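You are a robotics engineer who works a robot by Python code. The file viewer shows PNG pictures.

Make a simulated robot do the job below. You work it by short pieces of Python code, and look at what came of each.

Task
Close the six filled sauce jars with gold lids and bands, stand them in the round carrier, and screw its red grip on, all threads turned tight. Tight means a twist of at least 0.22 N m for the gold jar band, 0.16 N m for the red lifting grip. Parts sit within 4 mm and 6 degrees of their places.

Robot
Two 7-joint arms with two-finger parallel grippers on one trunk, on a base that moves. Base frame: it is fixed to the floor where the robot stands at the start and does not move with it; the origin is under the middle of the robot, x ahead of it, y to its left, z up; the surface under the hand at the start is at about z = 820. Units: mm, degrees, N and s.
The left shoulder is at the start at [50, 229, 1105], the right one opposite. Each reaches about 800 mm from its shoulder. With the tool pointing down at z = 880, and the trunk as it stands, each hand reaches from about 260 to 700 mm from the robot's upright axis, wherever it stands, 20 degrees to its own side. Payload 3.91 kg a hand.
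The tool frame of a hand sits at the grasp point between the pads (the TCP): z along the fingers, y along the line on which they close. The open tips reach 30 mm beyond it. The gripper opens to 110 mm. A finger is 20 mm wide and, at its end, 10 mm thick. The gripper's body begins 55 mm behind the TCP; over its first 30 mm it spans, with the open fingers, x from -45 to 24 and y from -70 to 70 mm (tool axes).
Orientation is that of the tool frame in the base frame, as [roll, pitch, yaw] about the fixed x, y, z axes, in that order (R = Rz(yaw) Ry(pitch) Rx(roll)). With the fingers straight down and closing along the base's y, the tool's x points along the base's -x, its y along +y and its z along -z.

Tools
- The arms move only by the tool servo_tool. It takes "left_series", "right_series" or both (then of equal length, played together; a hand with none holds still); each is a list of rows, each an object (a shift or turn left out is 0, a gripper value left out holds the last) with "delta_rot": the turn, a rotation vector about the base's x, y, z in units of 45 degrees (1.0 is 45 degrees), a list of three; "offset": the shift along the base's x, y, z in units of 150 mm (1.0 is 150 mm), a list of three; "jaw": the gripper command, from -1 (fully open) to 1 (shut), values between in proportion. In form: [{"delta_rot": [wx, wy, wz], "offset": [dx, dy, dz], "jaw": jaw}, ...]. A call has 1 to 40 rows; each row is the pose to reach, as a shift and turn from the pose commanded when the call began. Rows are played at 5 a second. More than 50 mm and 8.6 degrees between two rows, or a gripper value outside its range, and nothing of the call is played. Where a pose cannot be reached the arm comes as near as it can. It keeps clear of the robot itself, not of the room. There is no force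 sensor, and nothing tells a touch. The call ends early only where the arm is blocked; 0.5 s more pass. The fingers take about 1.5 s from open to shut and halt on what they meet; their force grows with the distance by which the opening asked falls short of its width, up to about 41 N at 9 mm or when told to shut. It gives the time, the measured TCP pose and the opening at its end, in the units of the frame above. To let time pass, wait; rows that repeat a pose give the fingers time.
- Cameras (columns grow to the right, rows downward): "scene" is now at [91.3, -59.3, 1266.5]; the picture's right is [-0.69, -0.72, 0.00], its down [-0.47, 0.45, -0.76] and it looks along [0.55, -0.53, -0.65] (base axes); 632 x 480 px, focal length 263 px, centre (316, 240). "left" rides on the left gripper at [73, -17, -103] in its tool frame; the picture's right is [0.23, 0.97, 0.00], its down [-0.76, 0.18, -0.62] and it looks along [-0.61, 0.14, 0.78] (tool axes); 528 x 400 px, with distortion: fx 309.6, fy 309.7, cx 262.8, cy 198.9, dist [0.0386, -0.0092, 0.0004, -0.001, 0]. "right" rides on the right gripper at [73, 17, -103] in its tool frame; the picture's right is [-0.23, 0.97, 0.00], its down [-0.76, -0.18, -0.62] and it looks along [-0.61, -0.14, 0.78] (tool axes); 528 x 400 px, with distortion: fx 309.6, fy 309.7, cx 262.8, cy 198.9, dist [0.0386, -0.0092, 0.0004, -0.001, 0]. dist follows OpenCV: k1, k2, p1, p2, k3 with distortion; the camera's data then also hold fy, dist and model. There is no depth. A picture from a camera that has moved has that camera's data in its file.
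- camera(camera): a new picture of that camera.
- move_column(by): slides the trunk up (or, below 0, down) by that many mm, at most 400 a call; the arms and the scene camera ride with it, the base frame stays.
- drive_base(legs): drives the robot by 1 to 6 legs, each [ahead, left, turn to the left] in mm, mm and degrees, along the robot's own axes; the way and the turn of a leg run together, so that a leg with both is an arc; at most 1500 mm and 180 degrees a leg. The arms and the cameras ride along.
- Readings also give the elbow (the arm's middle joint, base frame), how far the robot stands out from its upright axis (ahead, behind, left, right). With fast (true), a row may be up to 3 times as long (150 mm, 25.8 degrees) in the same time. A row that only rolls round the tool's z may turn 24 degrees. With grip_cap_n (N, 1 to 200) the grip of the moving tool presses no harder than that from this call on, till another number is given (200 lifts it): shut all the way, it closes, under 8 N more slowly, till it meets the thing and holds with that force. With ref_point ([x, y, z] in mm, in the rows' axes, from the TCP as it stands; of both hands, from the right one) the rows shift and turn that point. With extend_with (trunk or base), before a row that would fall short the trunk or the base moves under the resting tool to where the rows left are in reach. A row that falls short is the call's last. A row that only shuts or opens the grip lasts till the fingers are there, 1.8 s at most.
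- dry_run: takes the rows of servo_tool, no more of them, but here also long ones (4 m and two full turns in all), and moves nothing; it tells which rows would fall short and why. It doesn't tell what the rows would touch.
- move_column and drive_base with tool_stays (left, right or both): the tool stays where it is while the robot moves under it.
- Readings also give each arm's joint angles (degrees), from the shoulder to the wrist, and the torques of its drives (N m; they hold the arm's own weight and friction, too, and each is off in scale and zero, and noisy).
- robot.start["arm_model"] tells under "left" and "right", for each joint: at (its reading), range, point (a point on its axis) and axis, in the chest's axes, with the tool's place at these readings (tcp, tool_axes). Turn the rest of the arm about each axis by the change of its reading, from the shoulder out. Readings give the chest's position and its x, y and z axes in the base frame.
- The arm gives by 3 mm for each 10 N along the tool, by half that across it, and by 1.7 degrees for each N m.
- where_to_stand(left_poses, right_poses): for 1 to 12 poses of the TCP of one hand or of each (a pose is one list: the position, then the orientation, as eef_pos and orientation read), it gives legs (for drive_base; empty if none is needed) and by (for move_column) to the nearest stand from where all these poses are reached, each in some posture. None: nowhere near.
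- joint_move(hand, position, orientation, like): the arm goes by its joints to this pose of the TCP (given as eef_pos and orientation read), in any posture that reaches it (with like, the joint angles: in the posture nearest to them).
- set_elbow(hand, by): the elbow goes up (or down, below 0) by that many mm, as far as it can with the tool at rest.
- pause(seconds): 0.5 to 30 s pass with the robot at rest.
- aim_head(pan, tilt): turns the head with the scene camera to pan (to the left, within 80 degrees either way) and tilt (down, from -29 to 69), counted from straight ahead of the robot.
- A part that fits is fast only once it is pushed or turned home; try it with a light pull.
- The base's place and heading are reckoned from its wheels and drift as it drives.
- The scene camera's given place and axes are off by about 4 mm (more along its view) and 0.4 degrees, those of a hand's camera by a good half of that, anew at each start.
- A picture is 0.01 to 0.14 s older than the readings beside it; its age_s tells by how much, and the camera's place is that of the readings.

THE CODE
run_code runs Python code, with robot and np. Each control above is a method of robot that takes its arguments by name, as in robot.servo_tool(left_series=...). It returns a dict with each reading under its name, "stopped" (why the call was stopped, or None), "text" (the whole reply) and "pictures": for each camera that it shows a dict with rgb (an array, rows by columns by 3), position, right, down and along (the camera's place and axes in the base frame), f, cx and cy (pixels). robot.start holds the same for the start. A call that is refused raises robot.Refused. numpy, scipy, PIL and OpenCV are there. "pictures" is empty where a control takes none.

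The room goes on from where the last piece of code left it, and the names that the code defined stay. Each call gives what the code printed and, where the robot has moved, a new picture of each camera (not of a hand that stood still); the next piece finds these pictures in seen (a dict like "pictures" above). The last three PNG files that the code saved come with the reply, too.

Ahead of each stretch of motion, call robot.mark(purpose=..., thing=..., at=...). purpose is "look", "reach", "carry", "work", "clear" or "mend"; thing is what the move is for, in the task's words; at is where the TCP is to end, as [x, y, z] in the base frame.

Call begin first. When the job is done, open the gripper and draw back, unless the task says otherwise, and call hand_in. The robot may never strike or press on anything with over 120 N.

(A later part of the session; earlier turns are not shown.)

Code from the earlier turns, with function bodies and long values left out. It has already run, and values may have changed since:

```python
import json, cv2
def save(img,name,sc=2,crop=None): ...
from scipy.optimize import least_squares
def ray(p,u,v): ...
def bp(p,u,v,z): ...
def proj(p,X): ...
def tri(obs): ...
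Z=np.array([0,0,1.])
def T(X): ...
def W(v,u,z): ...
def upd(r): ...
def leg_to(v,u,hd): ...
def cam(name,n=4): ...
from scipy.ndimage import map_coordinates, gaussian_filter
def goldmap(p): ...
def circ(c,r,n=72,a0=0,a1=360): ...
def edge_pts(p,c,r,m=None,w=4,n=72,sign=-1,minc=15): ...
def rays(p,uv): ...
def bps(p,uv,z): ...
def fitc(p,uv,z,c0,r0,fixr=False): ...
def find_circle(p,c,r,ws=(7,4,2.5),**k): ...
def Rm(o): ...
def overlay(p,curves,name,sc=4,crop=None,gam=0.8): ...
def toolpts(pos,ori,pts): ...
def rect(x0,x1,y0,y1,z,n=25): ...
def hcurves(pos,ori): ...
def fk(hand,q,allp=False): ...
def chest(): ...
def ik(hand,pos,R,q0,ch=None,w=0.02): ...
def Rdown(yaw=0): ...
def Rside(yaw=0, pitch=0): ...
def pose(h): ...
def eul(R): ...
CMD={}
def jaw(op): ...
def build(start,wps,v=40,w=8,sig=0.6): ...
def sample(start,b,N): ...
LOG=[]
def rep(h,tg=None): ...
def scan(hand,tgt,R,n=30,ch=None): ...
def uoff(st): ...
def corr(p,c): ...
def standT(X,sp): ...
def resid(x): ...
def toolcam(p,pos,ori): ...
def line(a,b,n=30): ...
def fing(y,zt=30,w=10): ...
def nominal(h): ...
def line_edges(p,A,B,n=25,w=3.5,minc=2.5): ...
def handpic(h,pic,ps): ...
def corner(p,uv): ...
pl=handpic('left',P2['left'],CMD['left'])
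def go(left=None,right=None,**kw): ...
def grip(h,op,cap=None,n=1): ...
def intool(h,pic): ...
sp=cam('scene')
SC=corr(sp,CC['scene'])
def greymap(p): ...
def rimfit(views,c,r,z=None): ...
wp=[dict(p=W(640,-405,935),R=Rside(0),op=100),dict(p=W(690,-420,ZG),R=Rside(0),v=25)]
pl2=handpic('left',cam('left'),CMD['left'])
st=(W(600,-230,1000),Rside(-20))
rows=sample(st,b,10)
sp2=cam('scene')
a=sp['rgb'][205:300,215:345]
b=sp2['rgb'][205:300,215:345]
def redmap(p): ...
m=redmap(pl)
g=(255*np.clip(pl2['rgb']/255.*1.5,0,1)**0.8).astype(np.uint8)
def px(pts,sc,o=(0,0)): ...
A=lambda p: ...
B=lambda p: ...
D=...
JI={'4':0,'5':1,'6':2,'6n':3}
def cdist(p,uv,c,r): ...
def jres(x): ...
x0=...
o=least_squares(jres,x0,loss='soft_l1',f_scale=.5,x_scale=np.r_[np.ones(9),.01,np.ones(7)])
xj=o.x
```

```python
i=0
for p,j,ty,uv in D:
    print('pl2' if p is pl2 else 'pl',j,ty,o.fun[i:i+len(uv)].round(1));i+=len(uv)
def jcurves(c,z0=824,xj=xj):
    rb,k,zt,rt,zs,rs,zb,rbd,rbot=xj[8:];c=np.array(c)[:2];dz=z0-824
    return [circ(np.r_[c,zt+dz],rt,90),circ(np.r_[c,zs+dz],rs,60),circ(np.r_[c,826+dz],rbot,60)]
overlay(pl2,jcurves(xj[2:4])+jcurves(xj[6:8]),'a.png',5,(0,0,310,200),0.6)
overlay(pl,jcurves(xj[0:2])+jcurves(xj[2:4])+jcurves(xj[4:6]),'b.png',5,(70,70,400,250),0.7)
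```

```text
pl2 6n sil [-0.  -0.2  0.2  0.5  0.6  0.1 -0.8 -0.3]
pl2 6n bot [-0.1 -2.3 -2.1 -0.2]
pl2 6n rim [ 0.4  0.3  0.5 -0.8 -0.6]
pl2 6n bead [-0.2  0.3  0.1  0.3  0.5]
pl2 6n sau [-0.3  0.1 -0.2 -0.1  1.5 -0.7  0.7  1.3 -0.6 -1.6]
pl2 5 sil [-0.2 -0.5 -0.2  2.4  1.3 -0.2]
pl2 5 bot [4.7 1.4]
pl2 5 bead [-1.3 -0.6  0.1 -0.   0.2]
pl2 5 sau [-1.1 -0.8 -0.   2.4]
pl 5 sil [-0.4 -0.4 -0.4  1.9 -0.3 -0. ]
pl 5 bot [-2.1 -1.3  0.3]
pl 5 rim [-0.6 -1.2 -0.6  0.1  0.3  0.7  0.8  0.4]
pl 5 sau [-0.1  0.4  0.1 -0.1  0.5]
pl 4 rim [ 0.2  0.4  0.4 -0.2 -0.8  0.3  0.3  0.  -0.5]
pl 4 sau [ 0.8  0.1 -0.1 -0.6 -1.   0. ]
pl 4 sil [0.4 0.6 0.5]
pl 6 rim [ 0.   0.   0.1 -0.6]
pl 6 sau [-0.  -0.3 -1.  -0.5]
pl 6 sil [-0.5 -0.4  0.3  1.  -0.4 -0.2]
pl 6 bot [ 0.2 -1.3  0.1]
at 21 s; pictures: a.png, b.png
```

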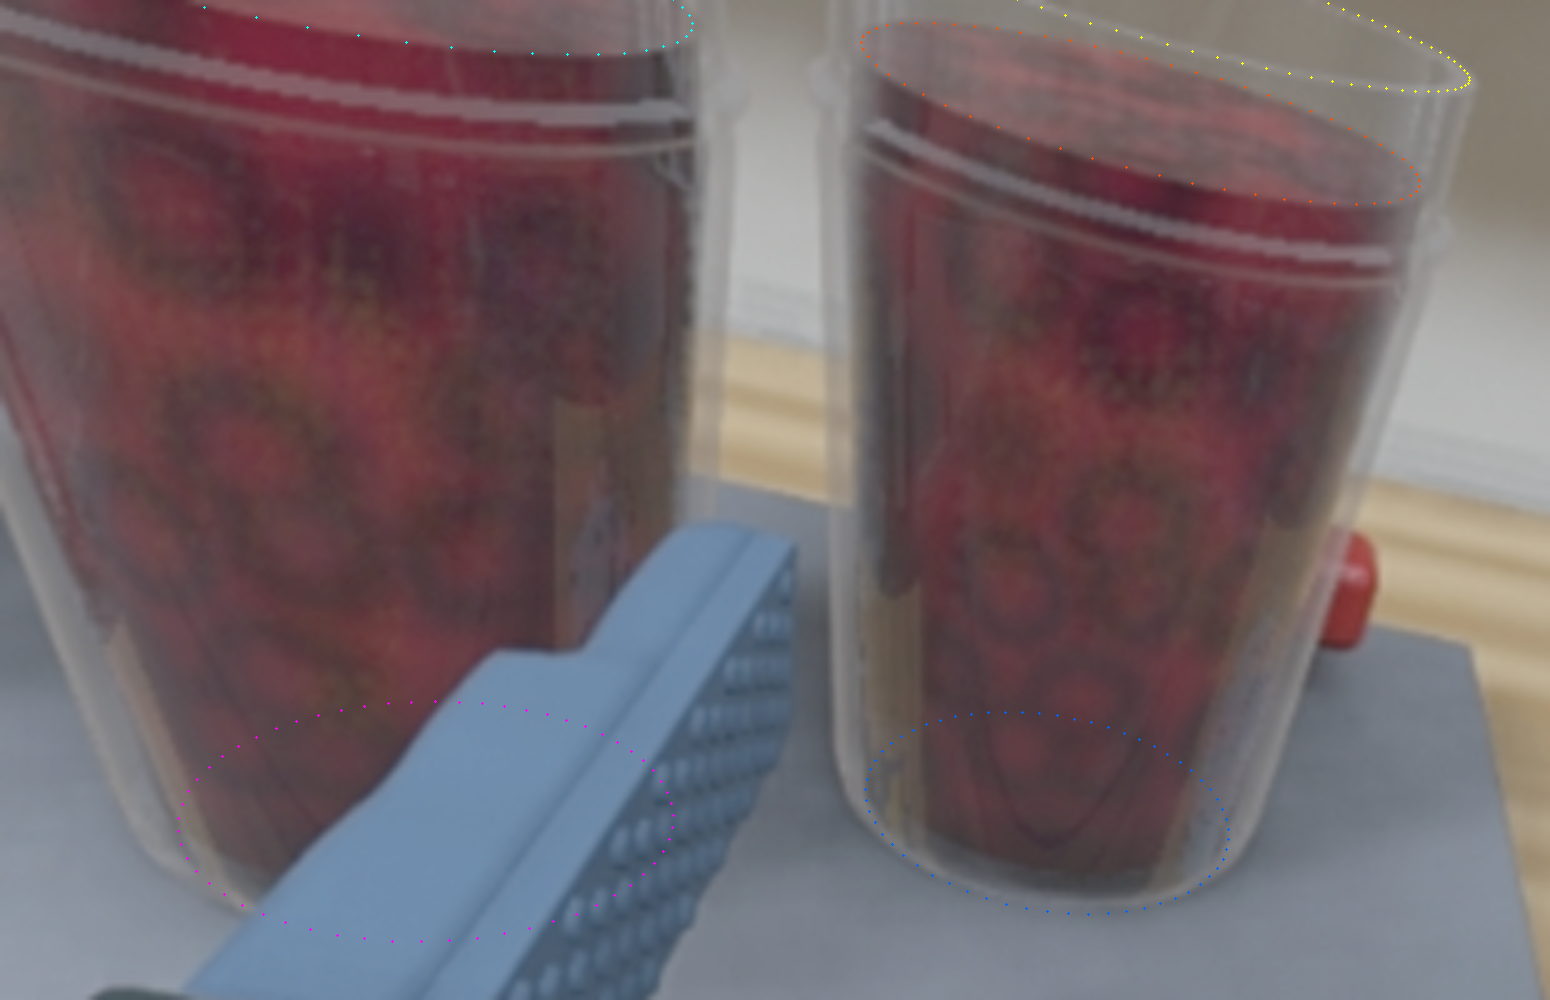

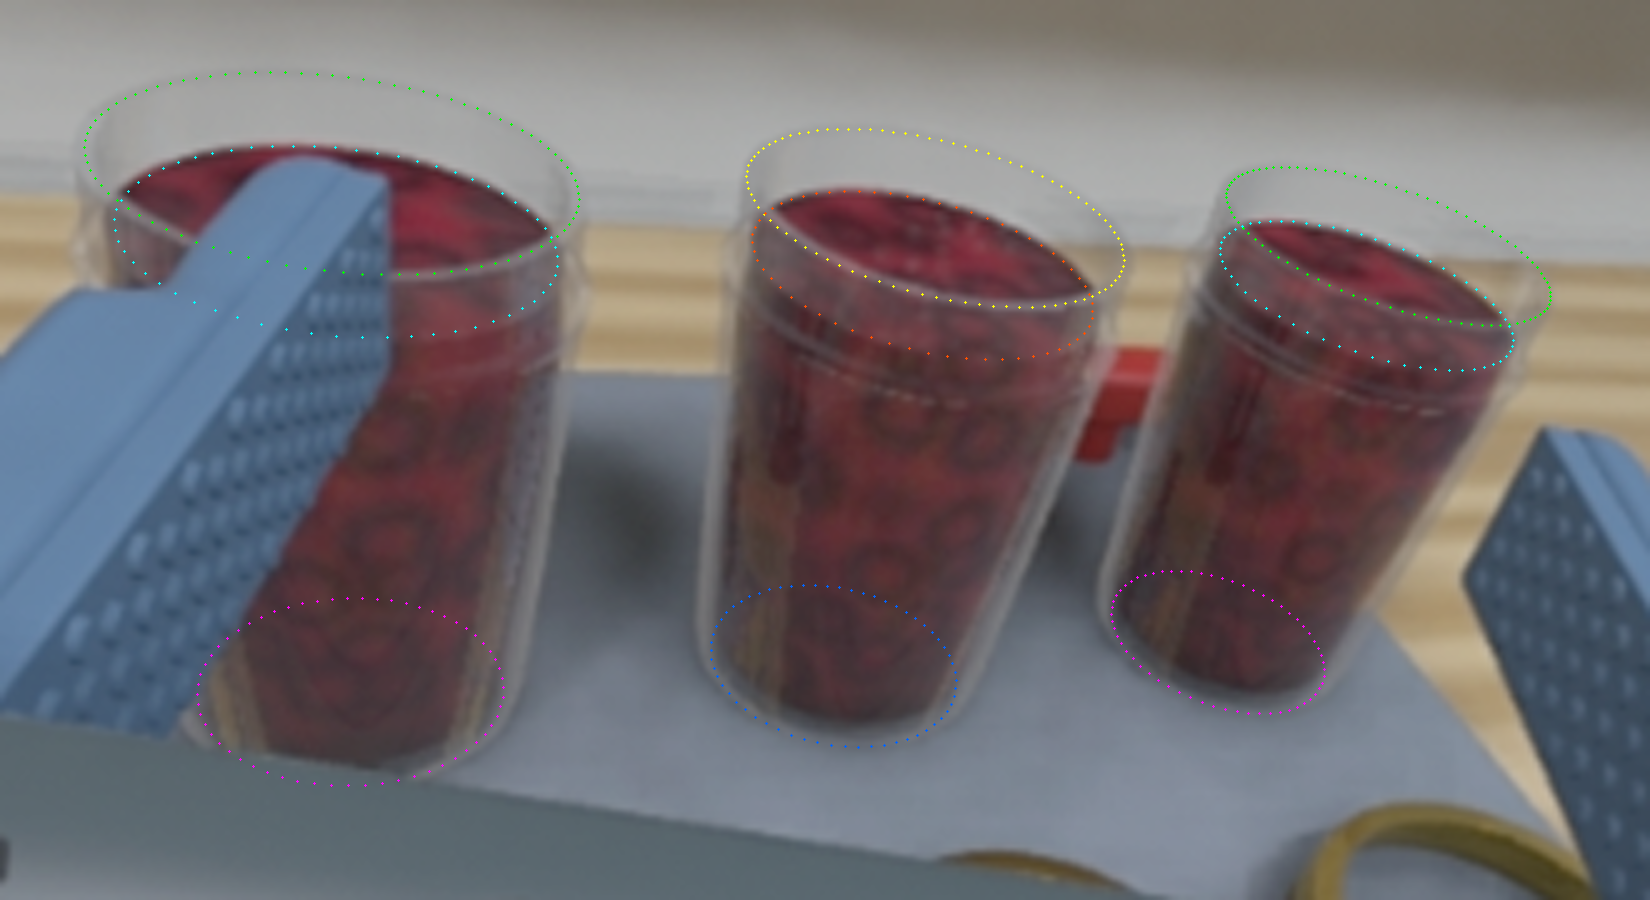

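```python
def jres2(x):
    xy=x[:8].reshape(4,2);rb,k,zt,rt,zs,rs,zb,rbd,rbot,zbot=x[8:];out=[]
    for p,j,ty,uv in D:
        c=xy[JI[j]]
        if ty=='sil':
            d=rays(p,uv);o_=p['position'];e=[]
            for dd in d:
                zz=np.linspace(826,925,200);X=o_+dd*((zz-o_[2])/dd[2])[:,None]
                f=np.linalg.norm(X[:,:2]-c,axis=1)-(rb+k*(zz-824));e.append(f.min()*309/np.linalg.norm(X[f.argmin()]-o_))
            out.append(e)
        else:
            z,r={'rim':(zt,rt),'sau':(zs,rs),'bead':(zb,rbd),'bot':(zbot,rbot)}[ty];out.append(cdist(p,uv,np.r_[c,z],r))
    return np.concatenate(out)
o=least_squares(jres2,np.r_[xj,829],loss='soft_l1',f_scale=.5,x_scale=np.r_[np.ones(9),.01,np.ones(8)]);xj2=o.x
print([T(np.r_[a,0])[:2] for a in xj2[:8].reshape(4,2)],xj2[8:].round(3),np.abs(o.fun).mean())
def jar_curves(p,c,dz=0):
    rb,k,zt,rt,zs,rs,zb,rbd,rbot,zbot=xj2[8:];c=np.array(c)[:2];o_=p['position']
    a0=np.degrees(np.arctan2(*(o_[:2]-c)[::-1]));dist=np.linalg.norm(o_[:2]-c);out=[]
    out.append(circ(np.r_[c,zs+dz],rs,60));out.append(circ(np.r_[c,zbot+dz],rbot,24,a0-60,a0+60));out.append(circ(np.r_[c,zt+dz],rt+.5,60))
    zz=np.linspace(840,920,30);rr=rb+k*(zz-824);r_cam=rb+k*(o_[2]-dz-824);da=np.degrees(np.arccos(np.clip(r_cam/dist,-1,1)))
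    for sg in(1,-1):
        a=np.radians(a0+sg*da);out.append(np.stack([c[0]+rr*np.cos(a),c[1]+rr*np.sin(a),zz+dz],1))
    return out
def find_jar(p,c,dz=0,rad=8):
    im=gaussian_filter(np.log(p['rgb'].astype(float)+15),(.7,.7,0));gy,gx=np.gradient(im,axis=(0,1))
    rgb=p['rgb'].astype(float);bad=cv2.dilate(((rgb[...,2]-rgb[...,0])/(rgb[...,2]+rgb[...,0]+1)>0.17).astype(np.uint8),np.ones((7,7)))>0
    yy,xx=np.mgrid[:400,:528];bad|=yy>(200+0.15*(xx-30) if p is not None and p.get('hand','left')=='left' else 262-0.14*(xx-30))
    def score(cc):
        tot=0
        for cv in jar_curves(p,cc,dz):
            q=proj(p,cv);t=np.gradient(q,axis=0);n=np.stack([t[:,1],-t[:,0]],1);n/=np.linalg.norm(n,axis=1)[:,None]
            ok=(q[:,0]>1)&(q[:,0]<526)&(q[:,1]>1)&(q[:,1]<398);q=q[ok];n=n[ok]
            if not len(q): continue
            ok=~bad[q[:,1].astype(int),q[:,0].astype(int)];q=q[ok];n=n[ok]
            if not len(q): continue
            g=np.sqrt(sum((map_coordinates(gx[...,i],q.T[::-1],order=1)*n[:,0]+map_coordinates(gy[...,i],q.T[::-1],order=1)*n[:,1])**2 for i in range(3)))
            tot+=np.minimum(g,.09).sum()
        return tot
    c=np.array(c,float)[:2]
    for R,stp in((rad,1.),(1,.25)):
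        cand=[c+[a,b] for a in np.arange(-R,R+.01,stp) for b in np.arange(-R,R+.01,stp)];sc_=[score(k) for k in cand];c=cand[int(np.argmax(sc_))]
    return np.r_[c,824+dz],max(sc_)
for p,c0 in((pl2,W(820,-390,0)),(pl2,W(786,-305,0)),(pl,W(786,-305,0)),(pl,W(786,-193,0)),(pl,W(786,-418,0))):
    c1,sc_=find_jar(p,c0,rad=6);print(T(c1),round(sc_,1))
```

```text
[array([ 786.5, -192.8]), array([ 786. , -304.7]), array([ 786.6, -418. ]), array([ 818.4, -390.2])] [3.50070e+01 5.70000e-02 9.47370e+02 3.91410e+01 9.34390e+02 3.61450e+01
 9.31152e+02 4.33940e+01 3.80570e+01 8.34107e+02] 0.49881567009256067
[ 817.9 -390.1  824. ] 13.8
[ 783.8 -304.9  824. ] 4.0
[ 783.4 -303.4  824. ] 14.9
[ 790. -191.  824.] 8.8
[ 788.9 -417.2  824. ] 15.3
at 21 s; pictures: none, as the robot has not moved
```

```python
def fwd(yaw): return Rside(yaw)[:,2]
J=W(785.5,-304.6,824);yw=-19
robot.mark(purpose='reach',thing='filled sauce jar',at=(J+Z*78-15*fwd(yw)).tolist())
go(left=[dict(p=J+Z*78-105*fwd(yw),R=Rside(yw),op=89,v=30)])
pl3=handpic('left',cam('left'),CMD['left'])
c1,sc_=find_jar(pl3,J);print(T(c1),sc_)
c6,sc_=find_jar(pl3,W(818,-390,0));print(T(c6),sc_)
overlay(pl3,jar_curves(pl3,c1)+jar_curves(pl3,c6),'a.png',3,(0,0,528,260),0.6)
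```

```text
rows 7 t 23.2 stopped None
left [ 686.4 -270.   903.4] err [0.2 0.4 1.4] rot [-0.   0.4 -0.1] open 89.1 q [68.3, 35.3, -98.8, 96.1, -37.7, -48.7, -64.9] elbow [ 371.5   39.1 1006.1] tq [13.24, 0.81, 7.62, 2.5, -0.81, -0.37, 0.19]
[ 790.4 -307.1  824. ] 14.263982035707881
[ 827.7 -391.5  824. ] 12.323566400436691
at 23 s; pictures: scene, left, a.png
```

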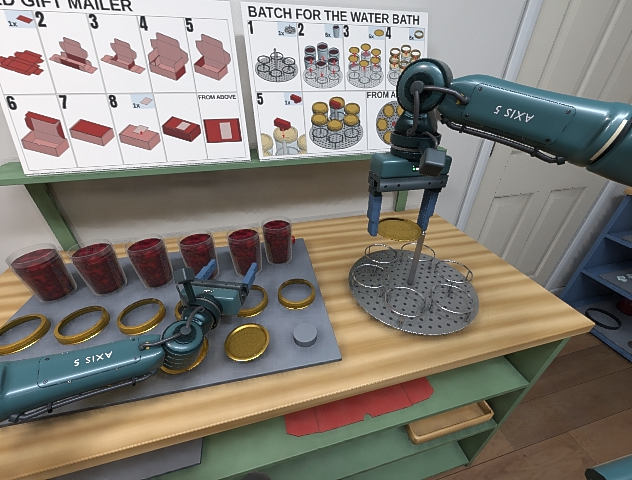

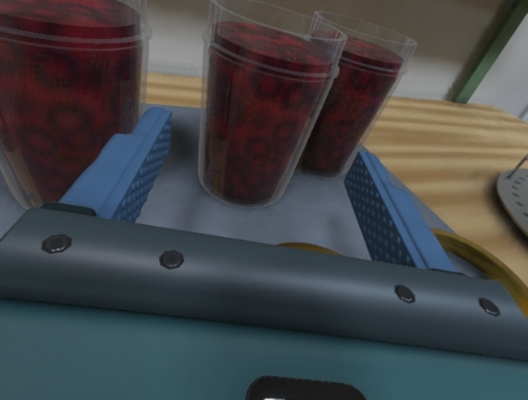

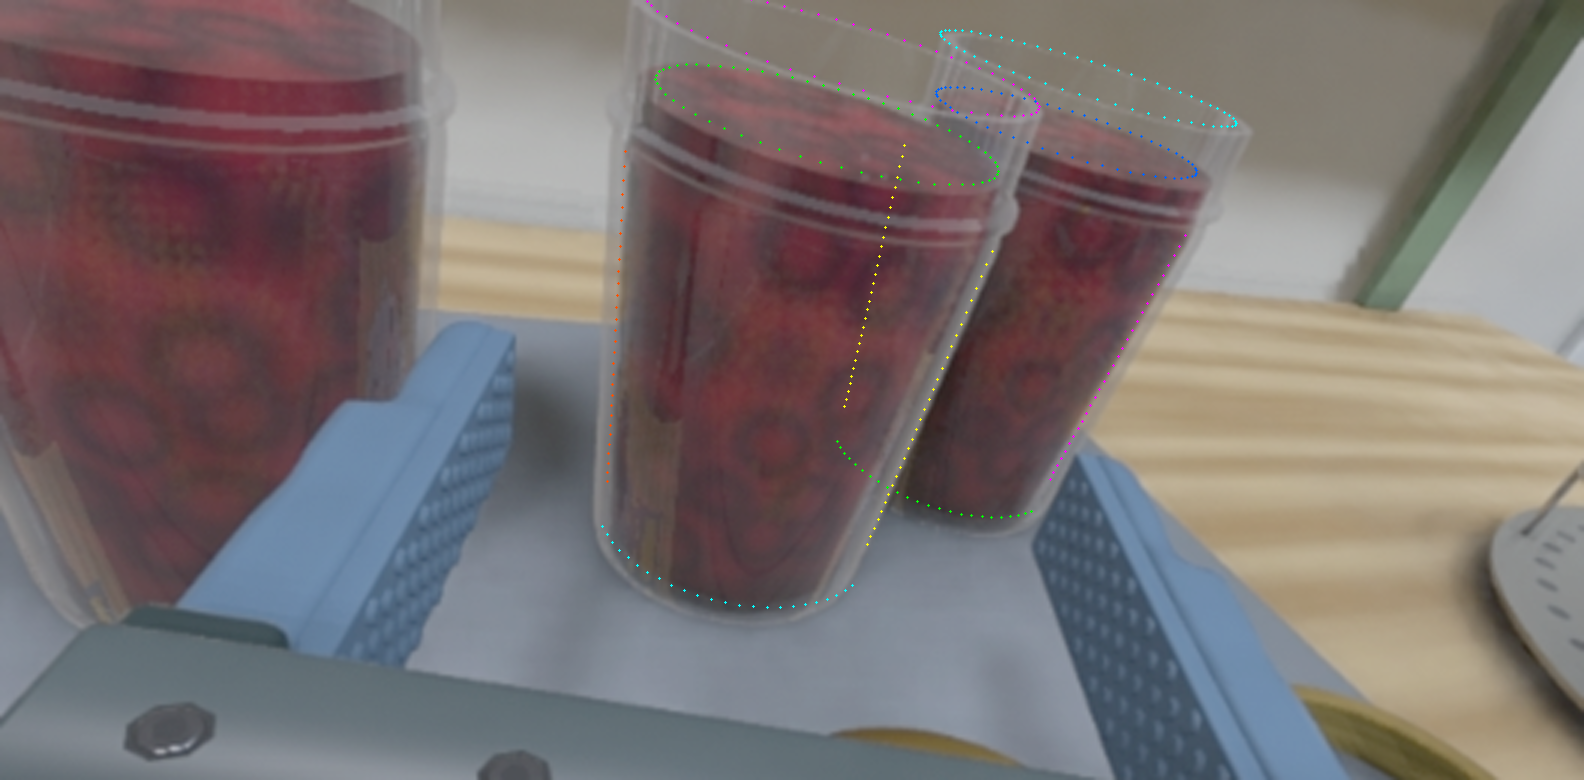

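```python
C3=lambda p:px(p,3)
D+=[(pl3,'5','sil',C3([(611,170),(604,320),(594,500),(1004,250),(940,410),(875,555)])),(pl3,'5','bot',C3([(630,580),(690,614),(760,625),(820,612)])),
(pl3,'5','sau',C3([(680,108),(760,148),(860,178),(960,189),(690,66),(760,68),(860,92)])),(pl3,'5','bead',C3([(650,142),(740,183),(850,214),(950,227)])),(pl3,'5','rim',C3([(680,26),(780,68),(880,101),(980,119)])),
(pl3,'6n','sil',C3([(1200,240),(1140,355),(1075,480)])),(pl3,'6n','bot',C3([(920,522),(980,535)]))]
o=least_squares(jres2,xj2,loss='soft_l1',f_scale=.5,x_scale=np.r_[np.ones(9),.01,np.ones(8)]);xj2=o.x
print([T(np.r_[a,0])[:2] for a in xj2[:8].reshape(4,2)],xj2[8:].round(3),np.abs(o.fun).mean())
i=0
for p,j,ty,uv in D:
    if p is pl3: print(j,ty,o.fun[i:i+len(uv)].round(1))
    i+=len(uv)
_jc=jar_curves
def jar_curves(p,c,dz=0):
    out=_jc(p,c,dz);rb,k=xj2[8:10];c=np.array(c)[:2];o_=p['position']
    a0=np.degrees(np.arctan2(*(o_[:2]-c)[::-1]));dist=np.linalg.norm(o_[:2]-c)
    zz=np.linspace(840,920,30);rr=rb+k*(zz-824)-INN;r_cam=rb+k*(o_[2]-dz-824)-INN;da=np.degrees(np.arccos(r_cam/dist))
    for sg in(1,-1):
        a=np.radians(a0+sg*da);out.append(np.stack([c[0]+rr*np.cos(a),c[1]+rr*np.sin(a),zz+dz],1))
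    return out
INN=3.6
c5=np.r_[xj2[2:4],824];c6=np.r_[xj2[6:8],824];c4=np.r_[xj2[0:2],824]
overlay(pl3,jar_curves(pl3,c5)+jar_curves(pl3,c6)+jar_curves(pl3,c4),'a.png',3,(0,0,528,260),0.6)
for p,c0 in((pl3,c5),(pl3,c6),(pl3,c4),(pl2,c6),(pl,c5)):
    c1,sc_=find_jar(p,c0,rad=6);print(T(c1),round(sc_,1))
```

```text
[array([ 786.3, -192.6]), array([ 785.6, -304.4]), array([ 786.7, -418.1]), array([ 819.1, -390.1])] [3.53210e+01 5.80000e-02 9.47423e+02 3.90990e+01 9.34536e+02 3.62390e+01
 9.31622e+02 4.57110e+01 3.56780e+01 8.31209e+02] 0.6765755186761553
5 sil [0.8 0.9 1.3 1.8 3.4 2.6]
5 bot [ 0.4  1.   0.7 -0.1]
5 sau [-1.8 -0.7 -0.2 -0.6  0.2  2.1  2.3]
5 bead [0.7 1.3 1.  0.2]
5 rim [-1.4 -0.9  0.5  0.3]
6n sil [-1.6 -0.2  1.6]
6n bot [ 0.6 -0.2]
[ 782.8 -302.9  824. ] 19.3
[ 827.1 -391.5  824. ] 15.5
[ 783.3 -191.4  824. ] 5.4
[ 816.1 -390.1  824. ] 18.4
[ 783.3 -303.5  824. ] 20.2
at 23 s; pictures: a.png
```

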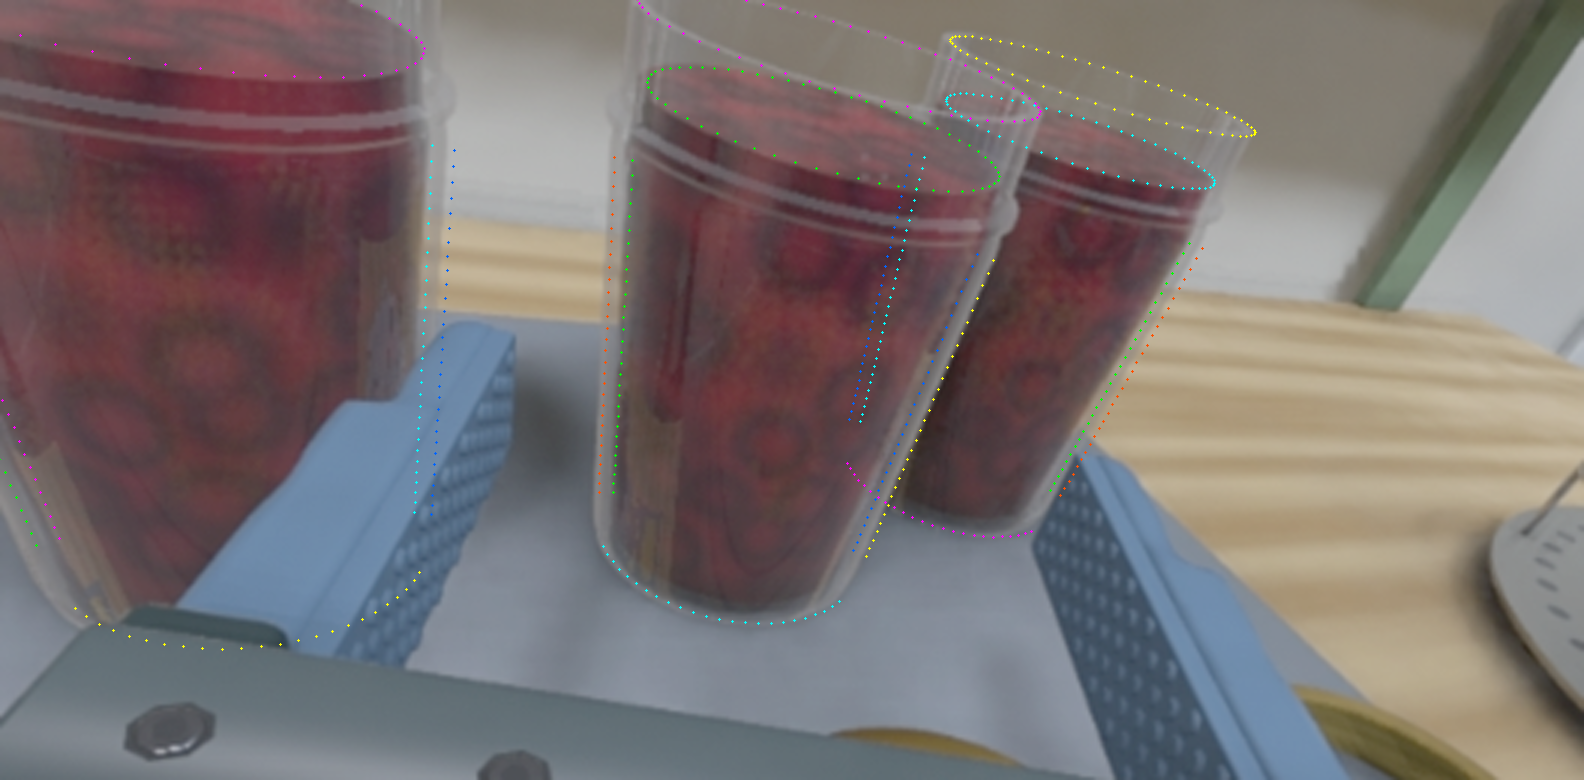

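```python
J=W(784.5,-304,824)
go(left=[dict(p=J+Z*78-15*fwd(yw),v=16,op=89)])
grip('left',0)
rep('left',CMD['left'])
pl4=handpic('left',cam('left'),CMD['left'])
overlay(pl4,jar_curves(pl4,J),'a.png',3,(0,0,528,280),0.6)
sp3=cam('scene');save(sp3['rgb'],'b.png',7,(150,200,340,350))
```

```text
rows 8 t 25.0 stopped None
left [ 770.5 -298.8  901.8] err [ 0.2  0.4 -0.2] rot [-0.   0.2 -0.1] open 89.1 q [69.5, 22.2, -95.3, 71.8, -39.7, -37.1, -59.3] elbow [ 401.1  -22.6 1000.5] tq [16.52, 0.34, 7.18, 2.35, -0.5, -0.58, 0.09]
left opening 80.0 t 26.0 None
left [ 770.4 -298.9  901.9] err [ 0.   0.2 -0.1] rot [-0.1  0.2 -0. ] open 80.0 q [69.4, 22.1, -95.2, 71.8, -39.9, -37.1, -59.2] elbow [ 401.1  -22.6 1000.5] tq [14.4, 0.08, 5.8, 1.57, -0.36, -0.29, 0.18]
at 26 s; pictures: scene, left, a.png, b.png
```

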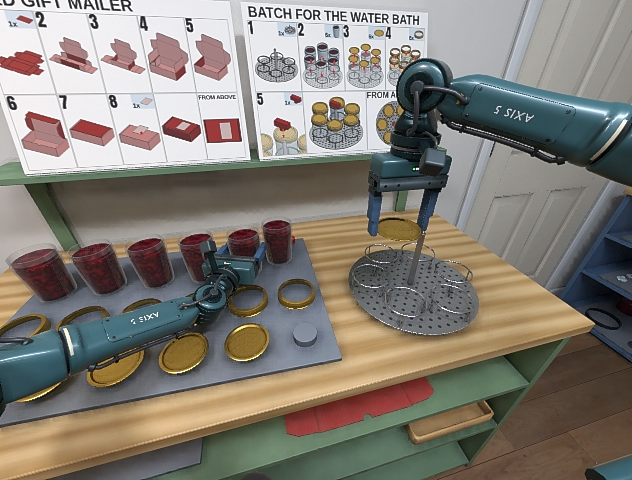

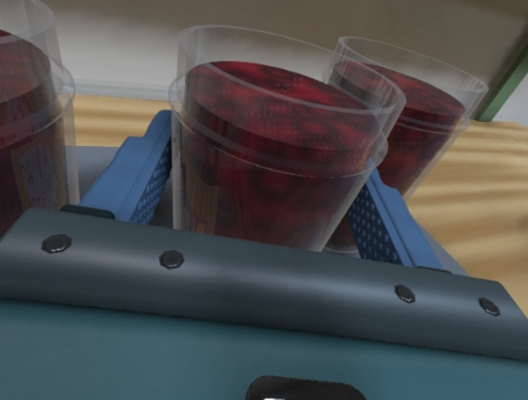

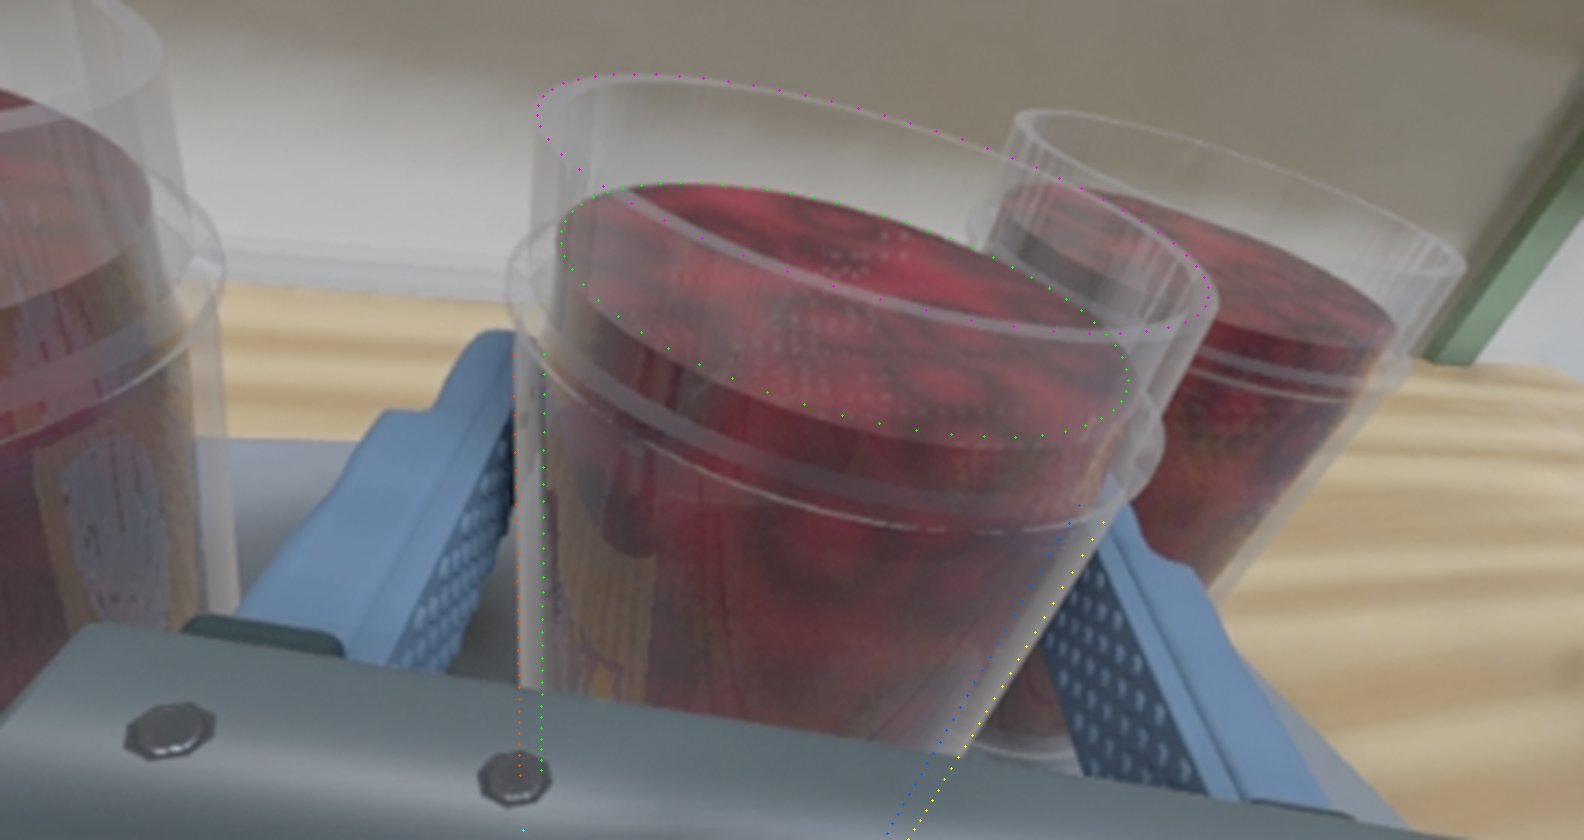

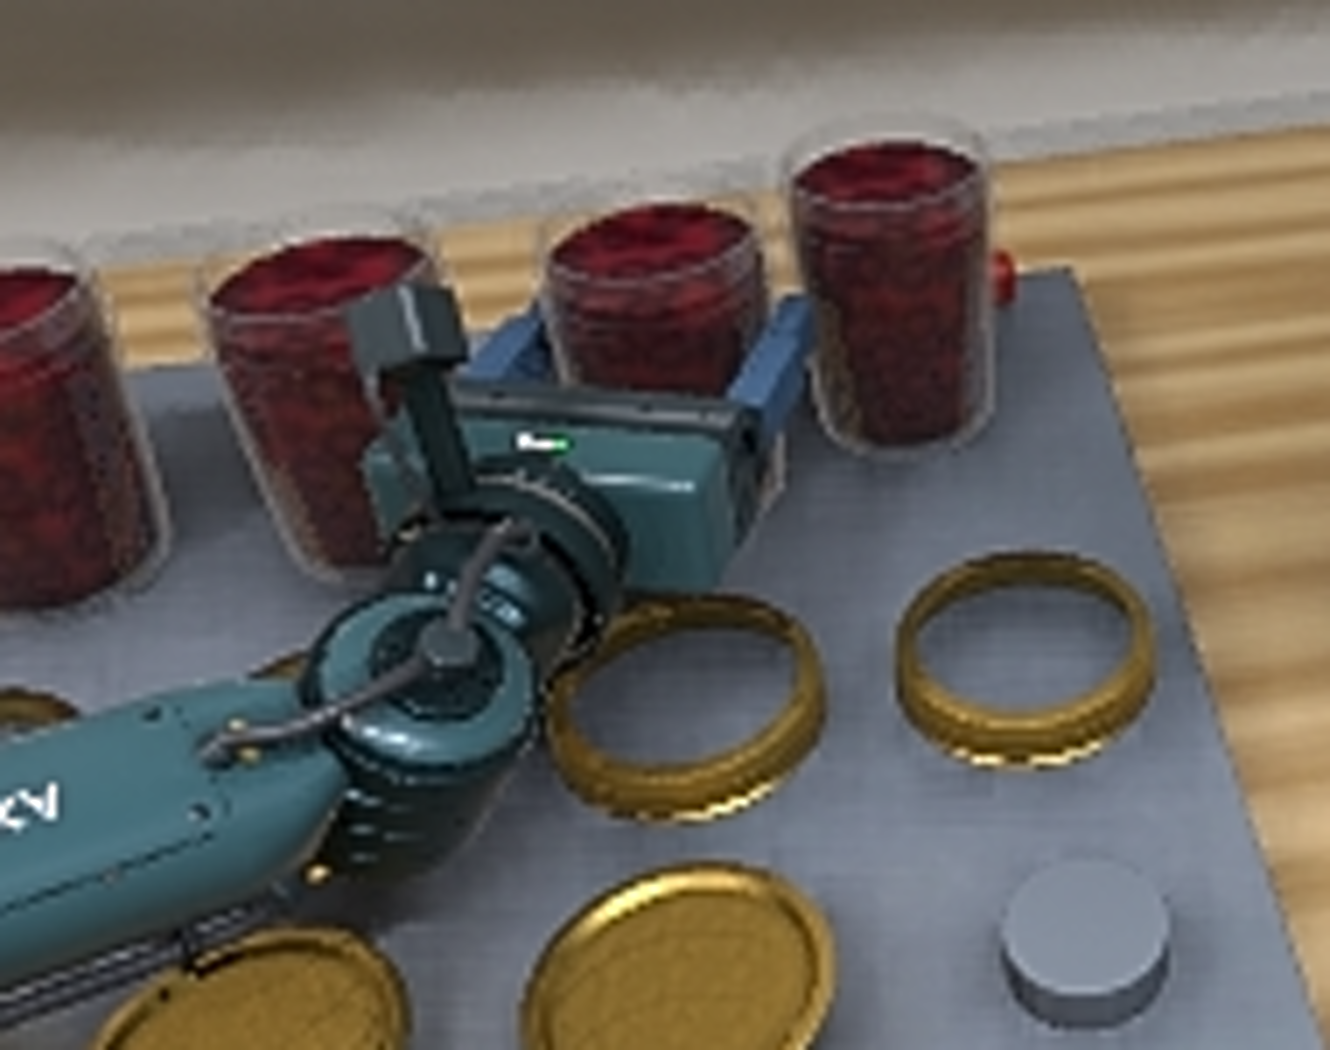

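```python
SP=W(500,-530,820);y2=-35
p0=CMD['left'][0];pe=SP+Z*77.5-15*fwd(y2)
wp=[dict(p=p0+Z*22-8*fwd(yw),v=14),dict(p=p0+Z*40-95*fwd(yw),v=24),dict(p=W(540,-440,942),R=Rside(-30),v=32),dict(p=pe+Z*36,R=Rside(y2),v=28),dict(p=pe+Z*8,v=14),dict(p=pe,v=6)]
go(left=wp,dry=True)
robot.mark(purpose='carry',thing='filled sauce jar',at=pe.tolist())
go(left=wp)
pl5=handpic('left',cam('left'),CMD['left'])
overlay(pl5,jar_curves(pl5,SP,-4.5),'a.png',4,(150,0,420,200),0.6)
sp3=cam('scene');save(sp3['rgb'],'b.png',7,(250,220,440,400))
```

```text
22 every row is in reach
rows 22 t 30.6 stopped None
left [ 486.9 -521.4  896.9] err [-0.8 -0.  -0.6] rot [ 0.  -0.1 -0. ] open 79.9 q [61.7, 3.3, -105.9, 103.7, -35.0, -71.4, -81.1] elbow [ 396.8 -122.4  956.4] tq [13.12, -3.27, 9.18, 4.27, -2.31, -0.29, 0.21]
at 31 s; pictures: scene, left, a.png, b.png
```

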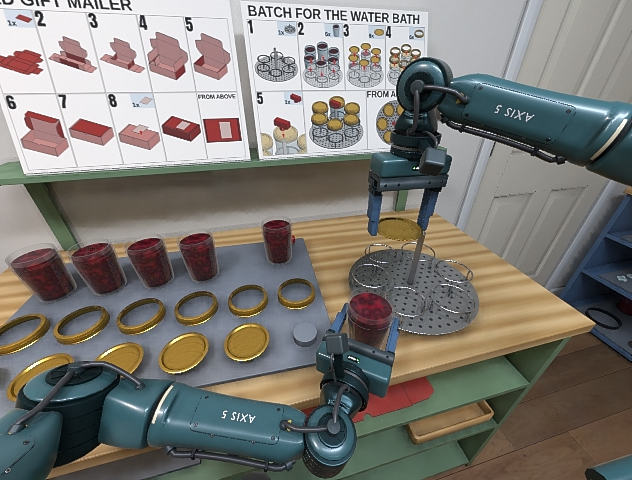

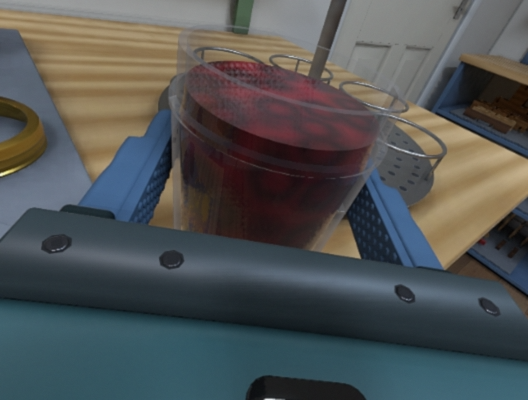

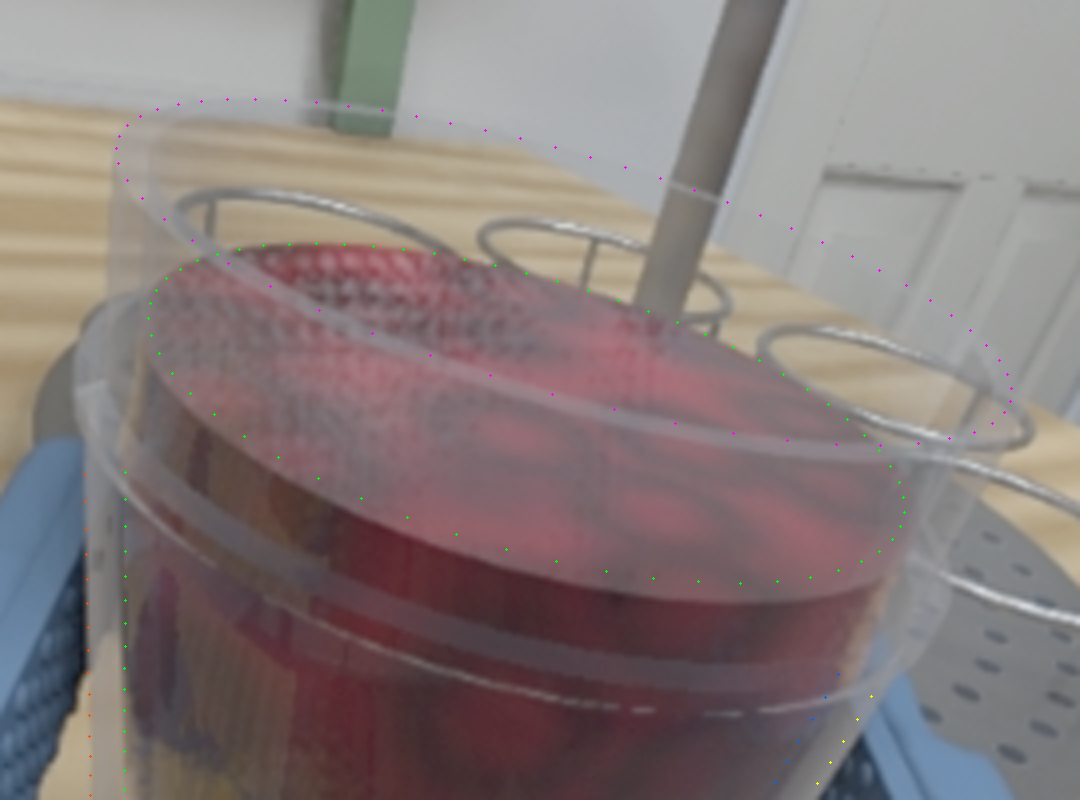

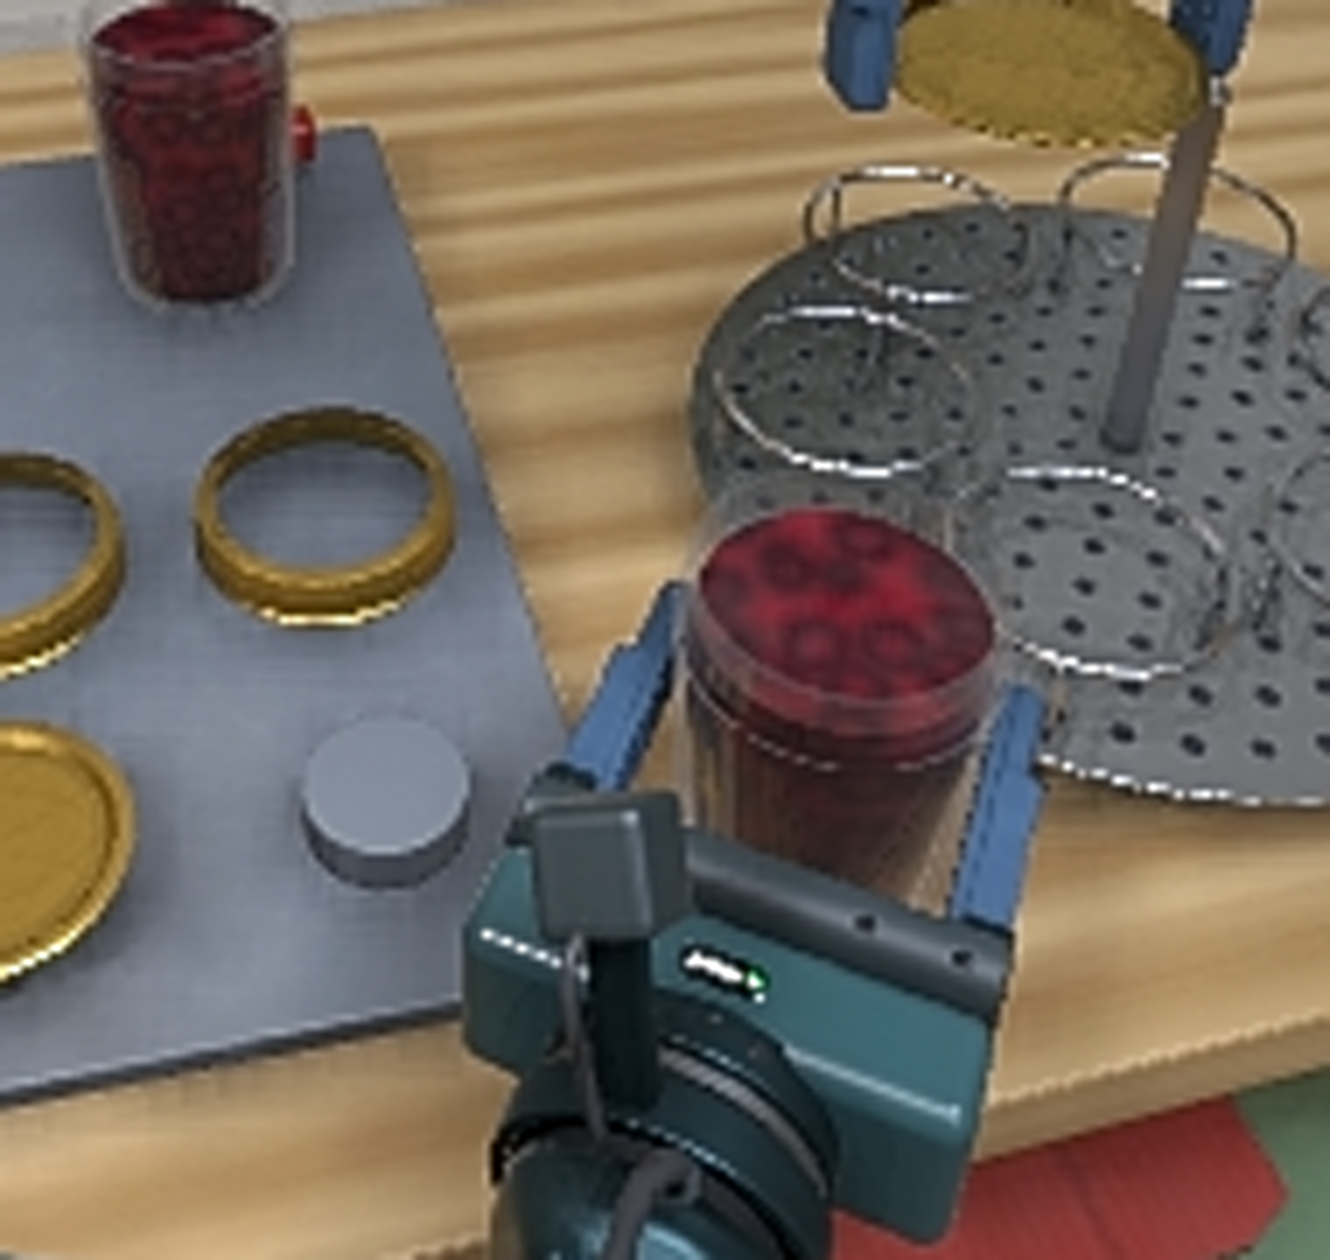

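```python
im=sp3['rgb'].astype(float)
for col in (262,275,288,300,310):
    y0=int(370-(col-278)*0.19)
    print(col,y0-5,im[y0-5:y0+7,col].mean(1).round(0))
a=bp(sp3,278,369.8,824)
for t in (4,6,8): print(t,(proj(sp3,a-Z*t)-proj(sp3,a)).round(2))
save(sp['rgb'],'a.png',20,(305,345,350,375))
print([ (r['clock'],r['left_joint torques']) for r in LOG])
```

```text
262 368 [129. 131. 132. 133. 154. 104.  66.  63. 129. 146. 152. 158.]
275 365 [139. 140. 140. 138. 139. 146.  73.  64.  85. 120. 126. 137.]
288 363 [141. 140. 139. 139. 159.  82.  55.  54. 117. 114. 125. 129.]
300 360 [122. 121. 122. 122. 123. 145.  62.  47.  63. 123. 121. 125.]
310 358 [107. 108. 108. 106. 108. 125.  60.  48.  55.  99. 105. 112.]
4 [[0.17 1.28]]
6 [[0.25 1.91]]
8 [[0.33 2.55]]
[(15.1, [10.85, 1.0, 7.14, 2.36, -0.83, -0.22, 0.16]), (16.5, [10.99, 1.16, 6.98, 2.19, -0.86, -0.2, 0.12]), (19.0, [10.5, 1.15, 7.12, 1.99, -0.85, -0.19, 0.16]), (21.3, [14.34, -2.08, 6.29, 2.63, -0.99, -0.15, 0.13]), (23.2, [13.24, 0.81, 7.62, 2.5, -0.81, -0.37, 0.19]), (25.0, [16.52, 0.34, 7.18, 2.35, -0.5, -0.58, 0.09]), (26.0, [14.4, 0.08, 5.8, 1.57, -0.36, -0.29, 0.18]), (30.6, [13.12, -3.27, 9.18, 4.27, -2.31, -0.29, 0.21])]
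at 31 s; pictures: a.png
```

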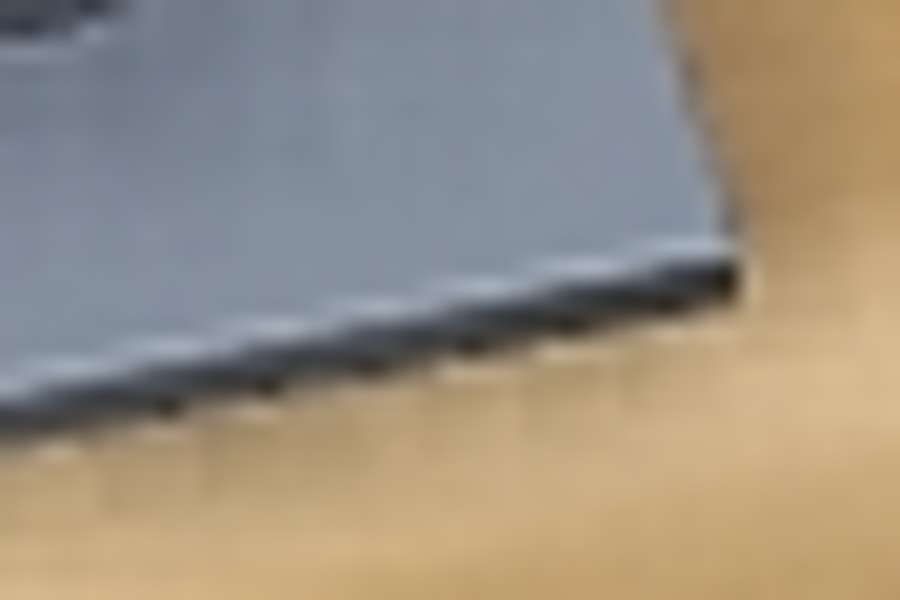

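```python
SP=W(500,-530,816);ZT=123.4
pe=SP+Z*77.5-15*fwd(y2)
robot.mark(purpose='carry',thing='gold lid',at=(SP+Z*(ZT+28)).tolist())
go(left=[dict(p=pe,v=4),dict(n=4)],right=[dict(p=SP+Z*(ZT+75),v=30),dict(p=SP+Z*(ZT+28+16),v=15)])
plA=handpic('left',cam('left'),CMD['left']);prA=handpic('right',cam('right'),CMD['right'])
lidc=CMD['right'][0]-Z*26
overlay(plA,jar_curves(plA,SP,-8)[:3]+[circ(lidc,42,90)],'a.png',5,(150,0,420,170),0.6)
overlay(prA,jar_curves(prA,SP,-8)[:3]+[circ(lidc,42,90)],'b.png',5,(140,10,400,240),0.7)
```

```text
rows 8 t 32.6 stopped None
left [ 487.1 -521.5  893. ] err [-0.7 -0.1 -0.5] rot [ 0.  -0.  -0.1] open 79.9 q [61.1, 3.3, -106.4, 102.9, -35.8, -71.1, -80.4] elbow [ 396.1 -123.7  953.2] tq [13.28, -3.9, 9.19, 4.56, -2.19, -0.46, 0.13]
right [ 500.8 -530.2  983.4] err [ 0.8 -0.2  0. ] rot [ 0.1 -0.  -0. ] open 82.0 q [105.7, 46.7, -96.8, 111.4, -78.2, 90.4, -115.2] elbow [ 353.1 -795.9 1165.1] tq [11.55, -0.98, 5.49, -1.58, -0.13, 0.0, 0.17]
at 33 s; pictures: scene, right, left, a.png, b.png
```

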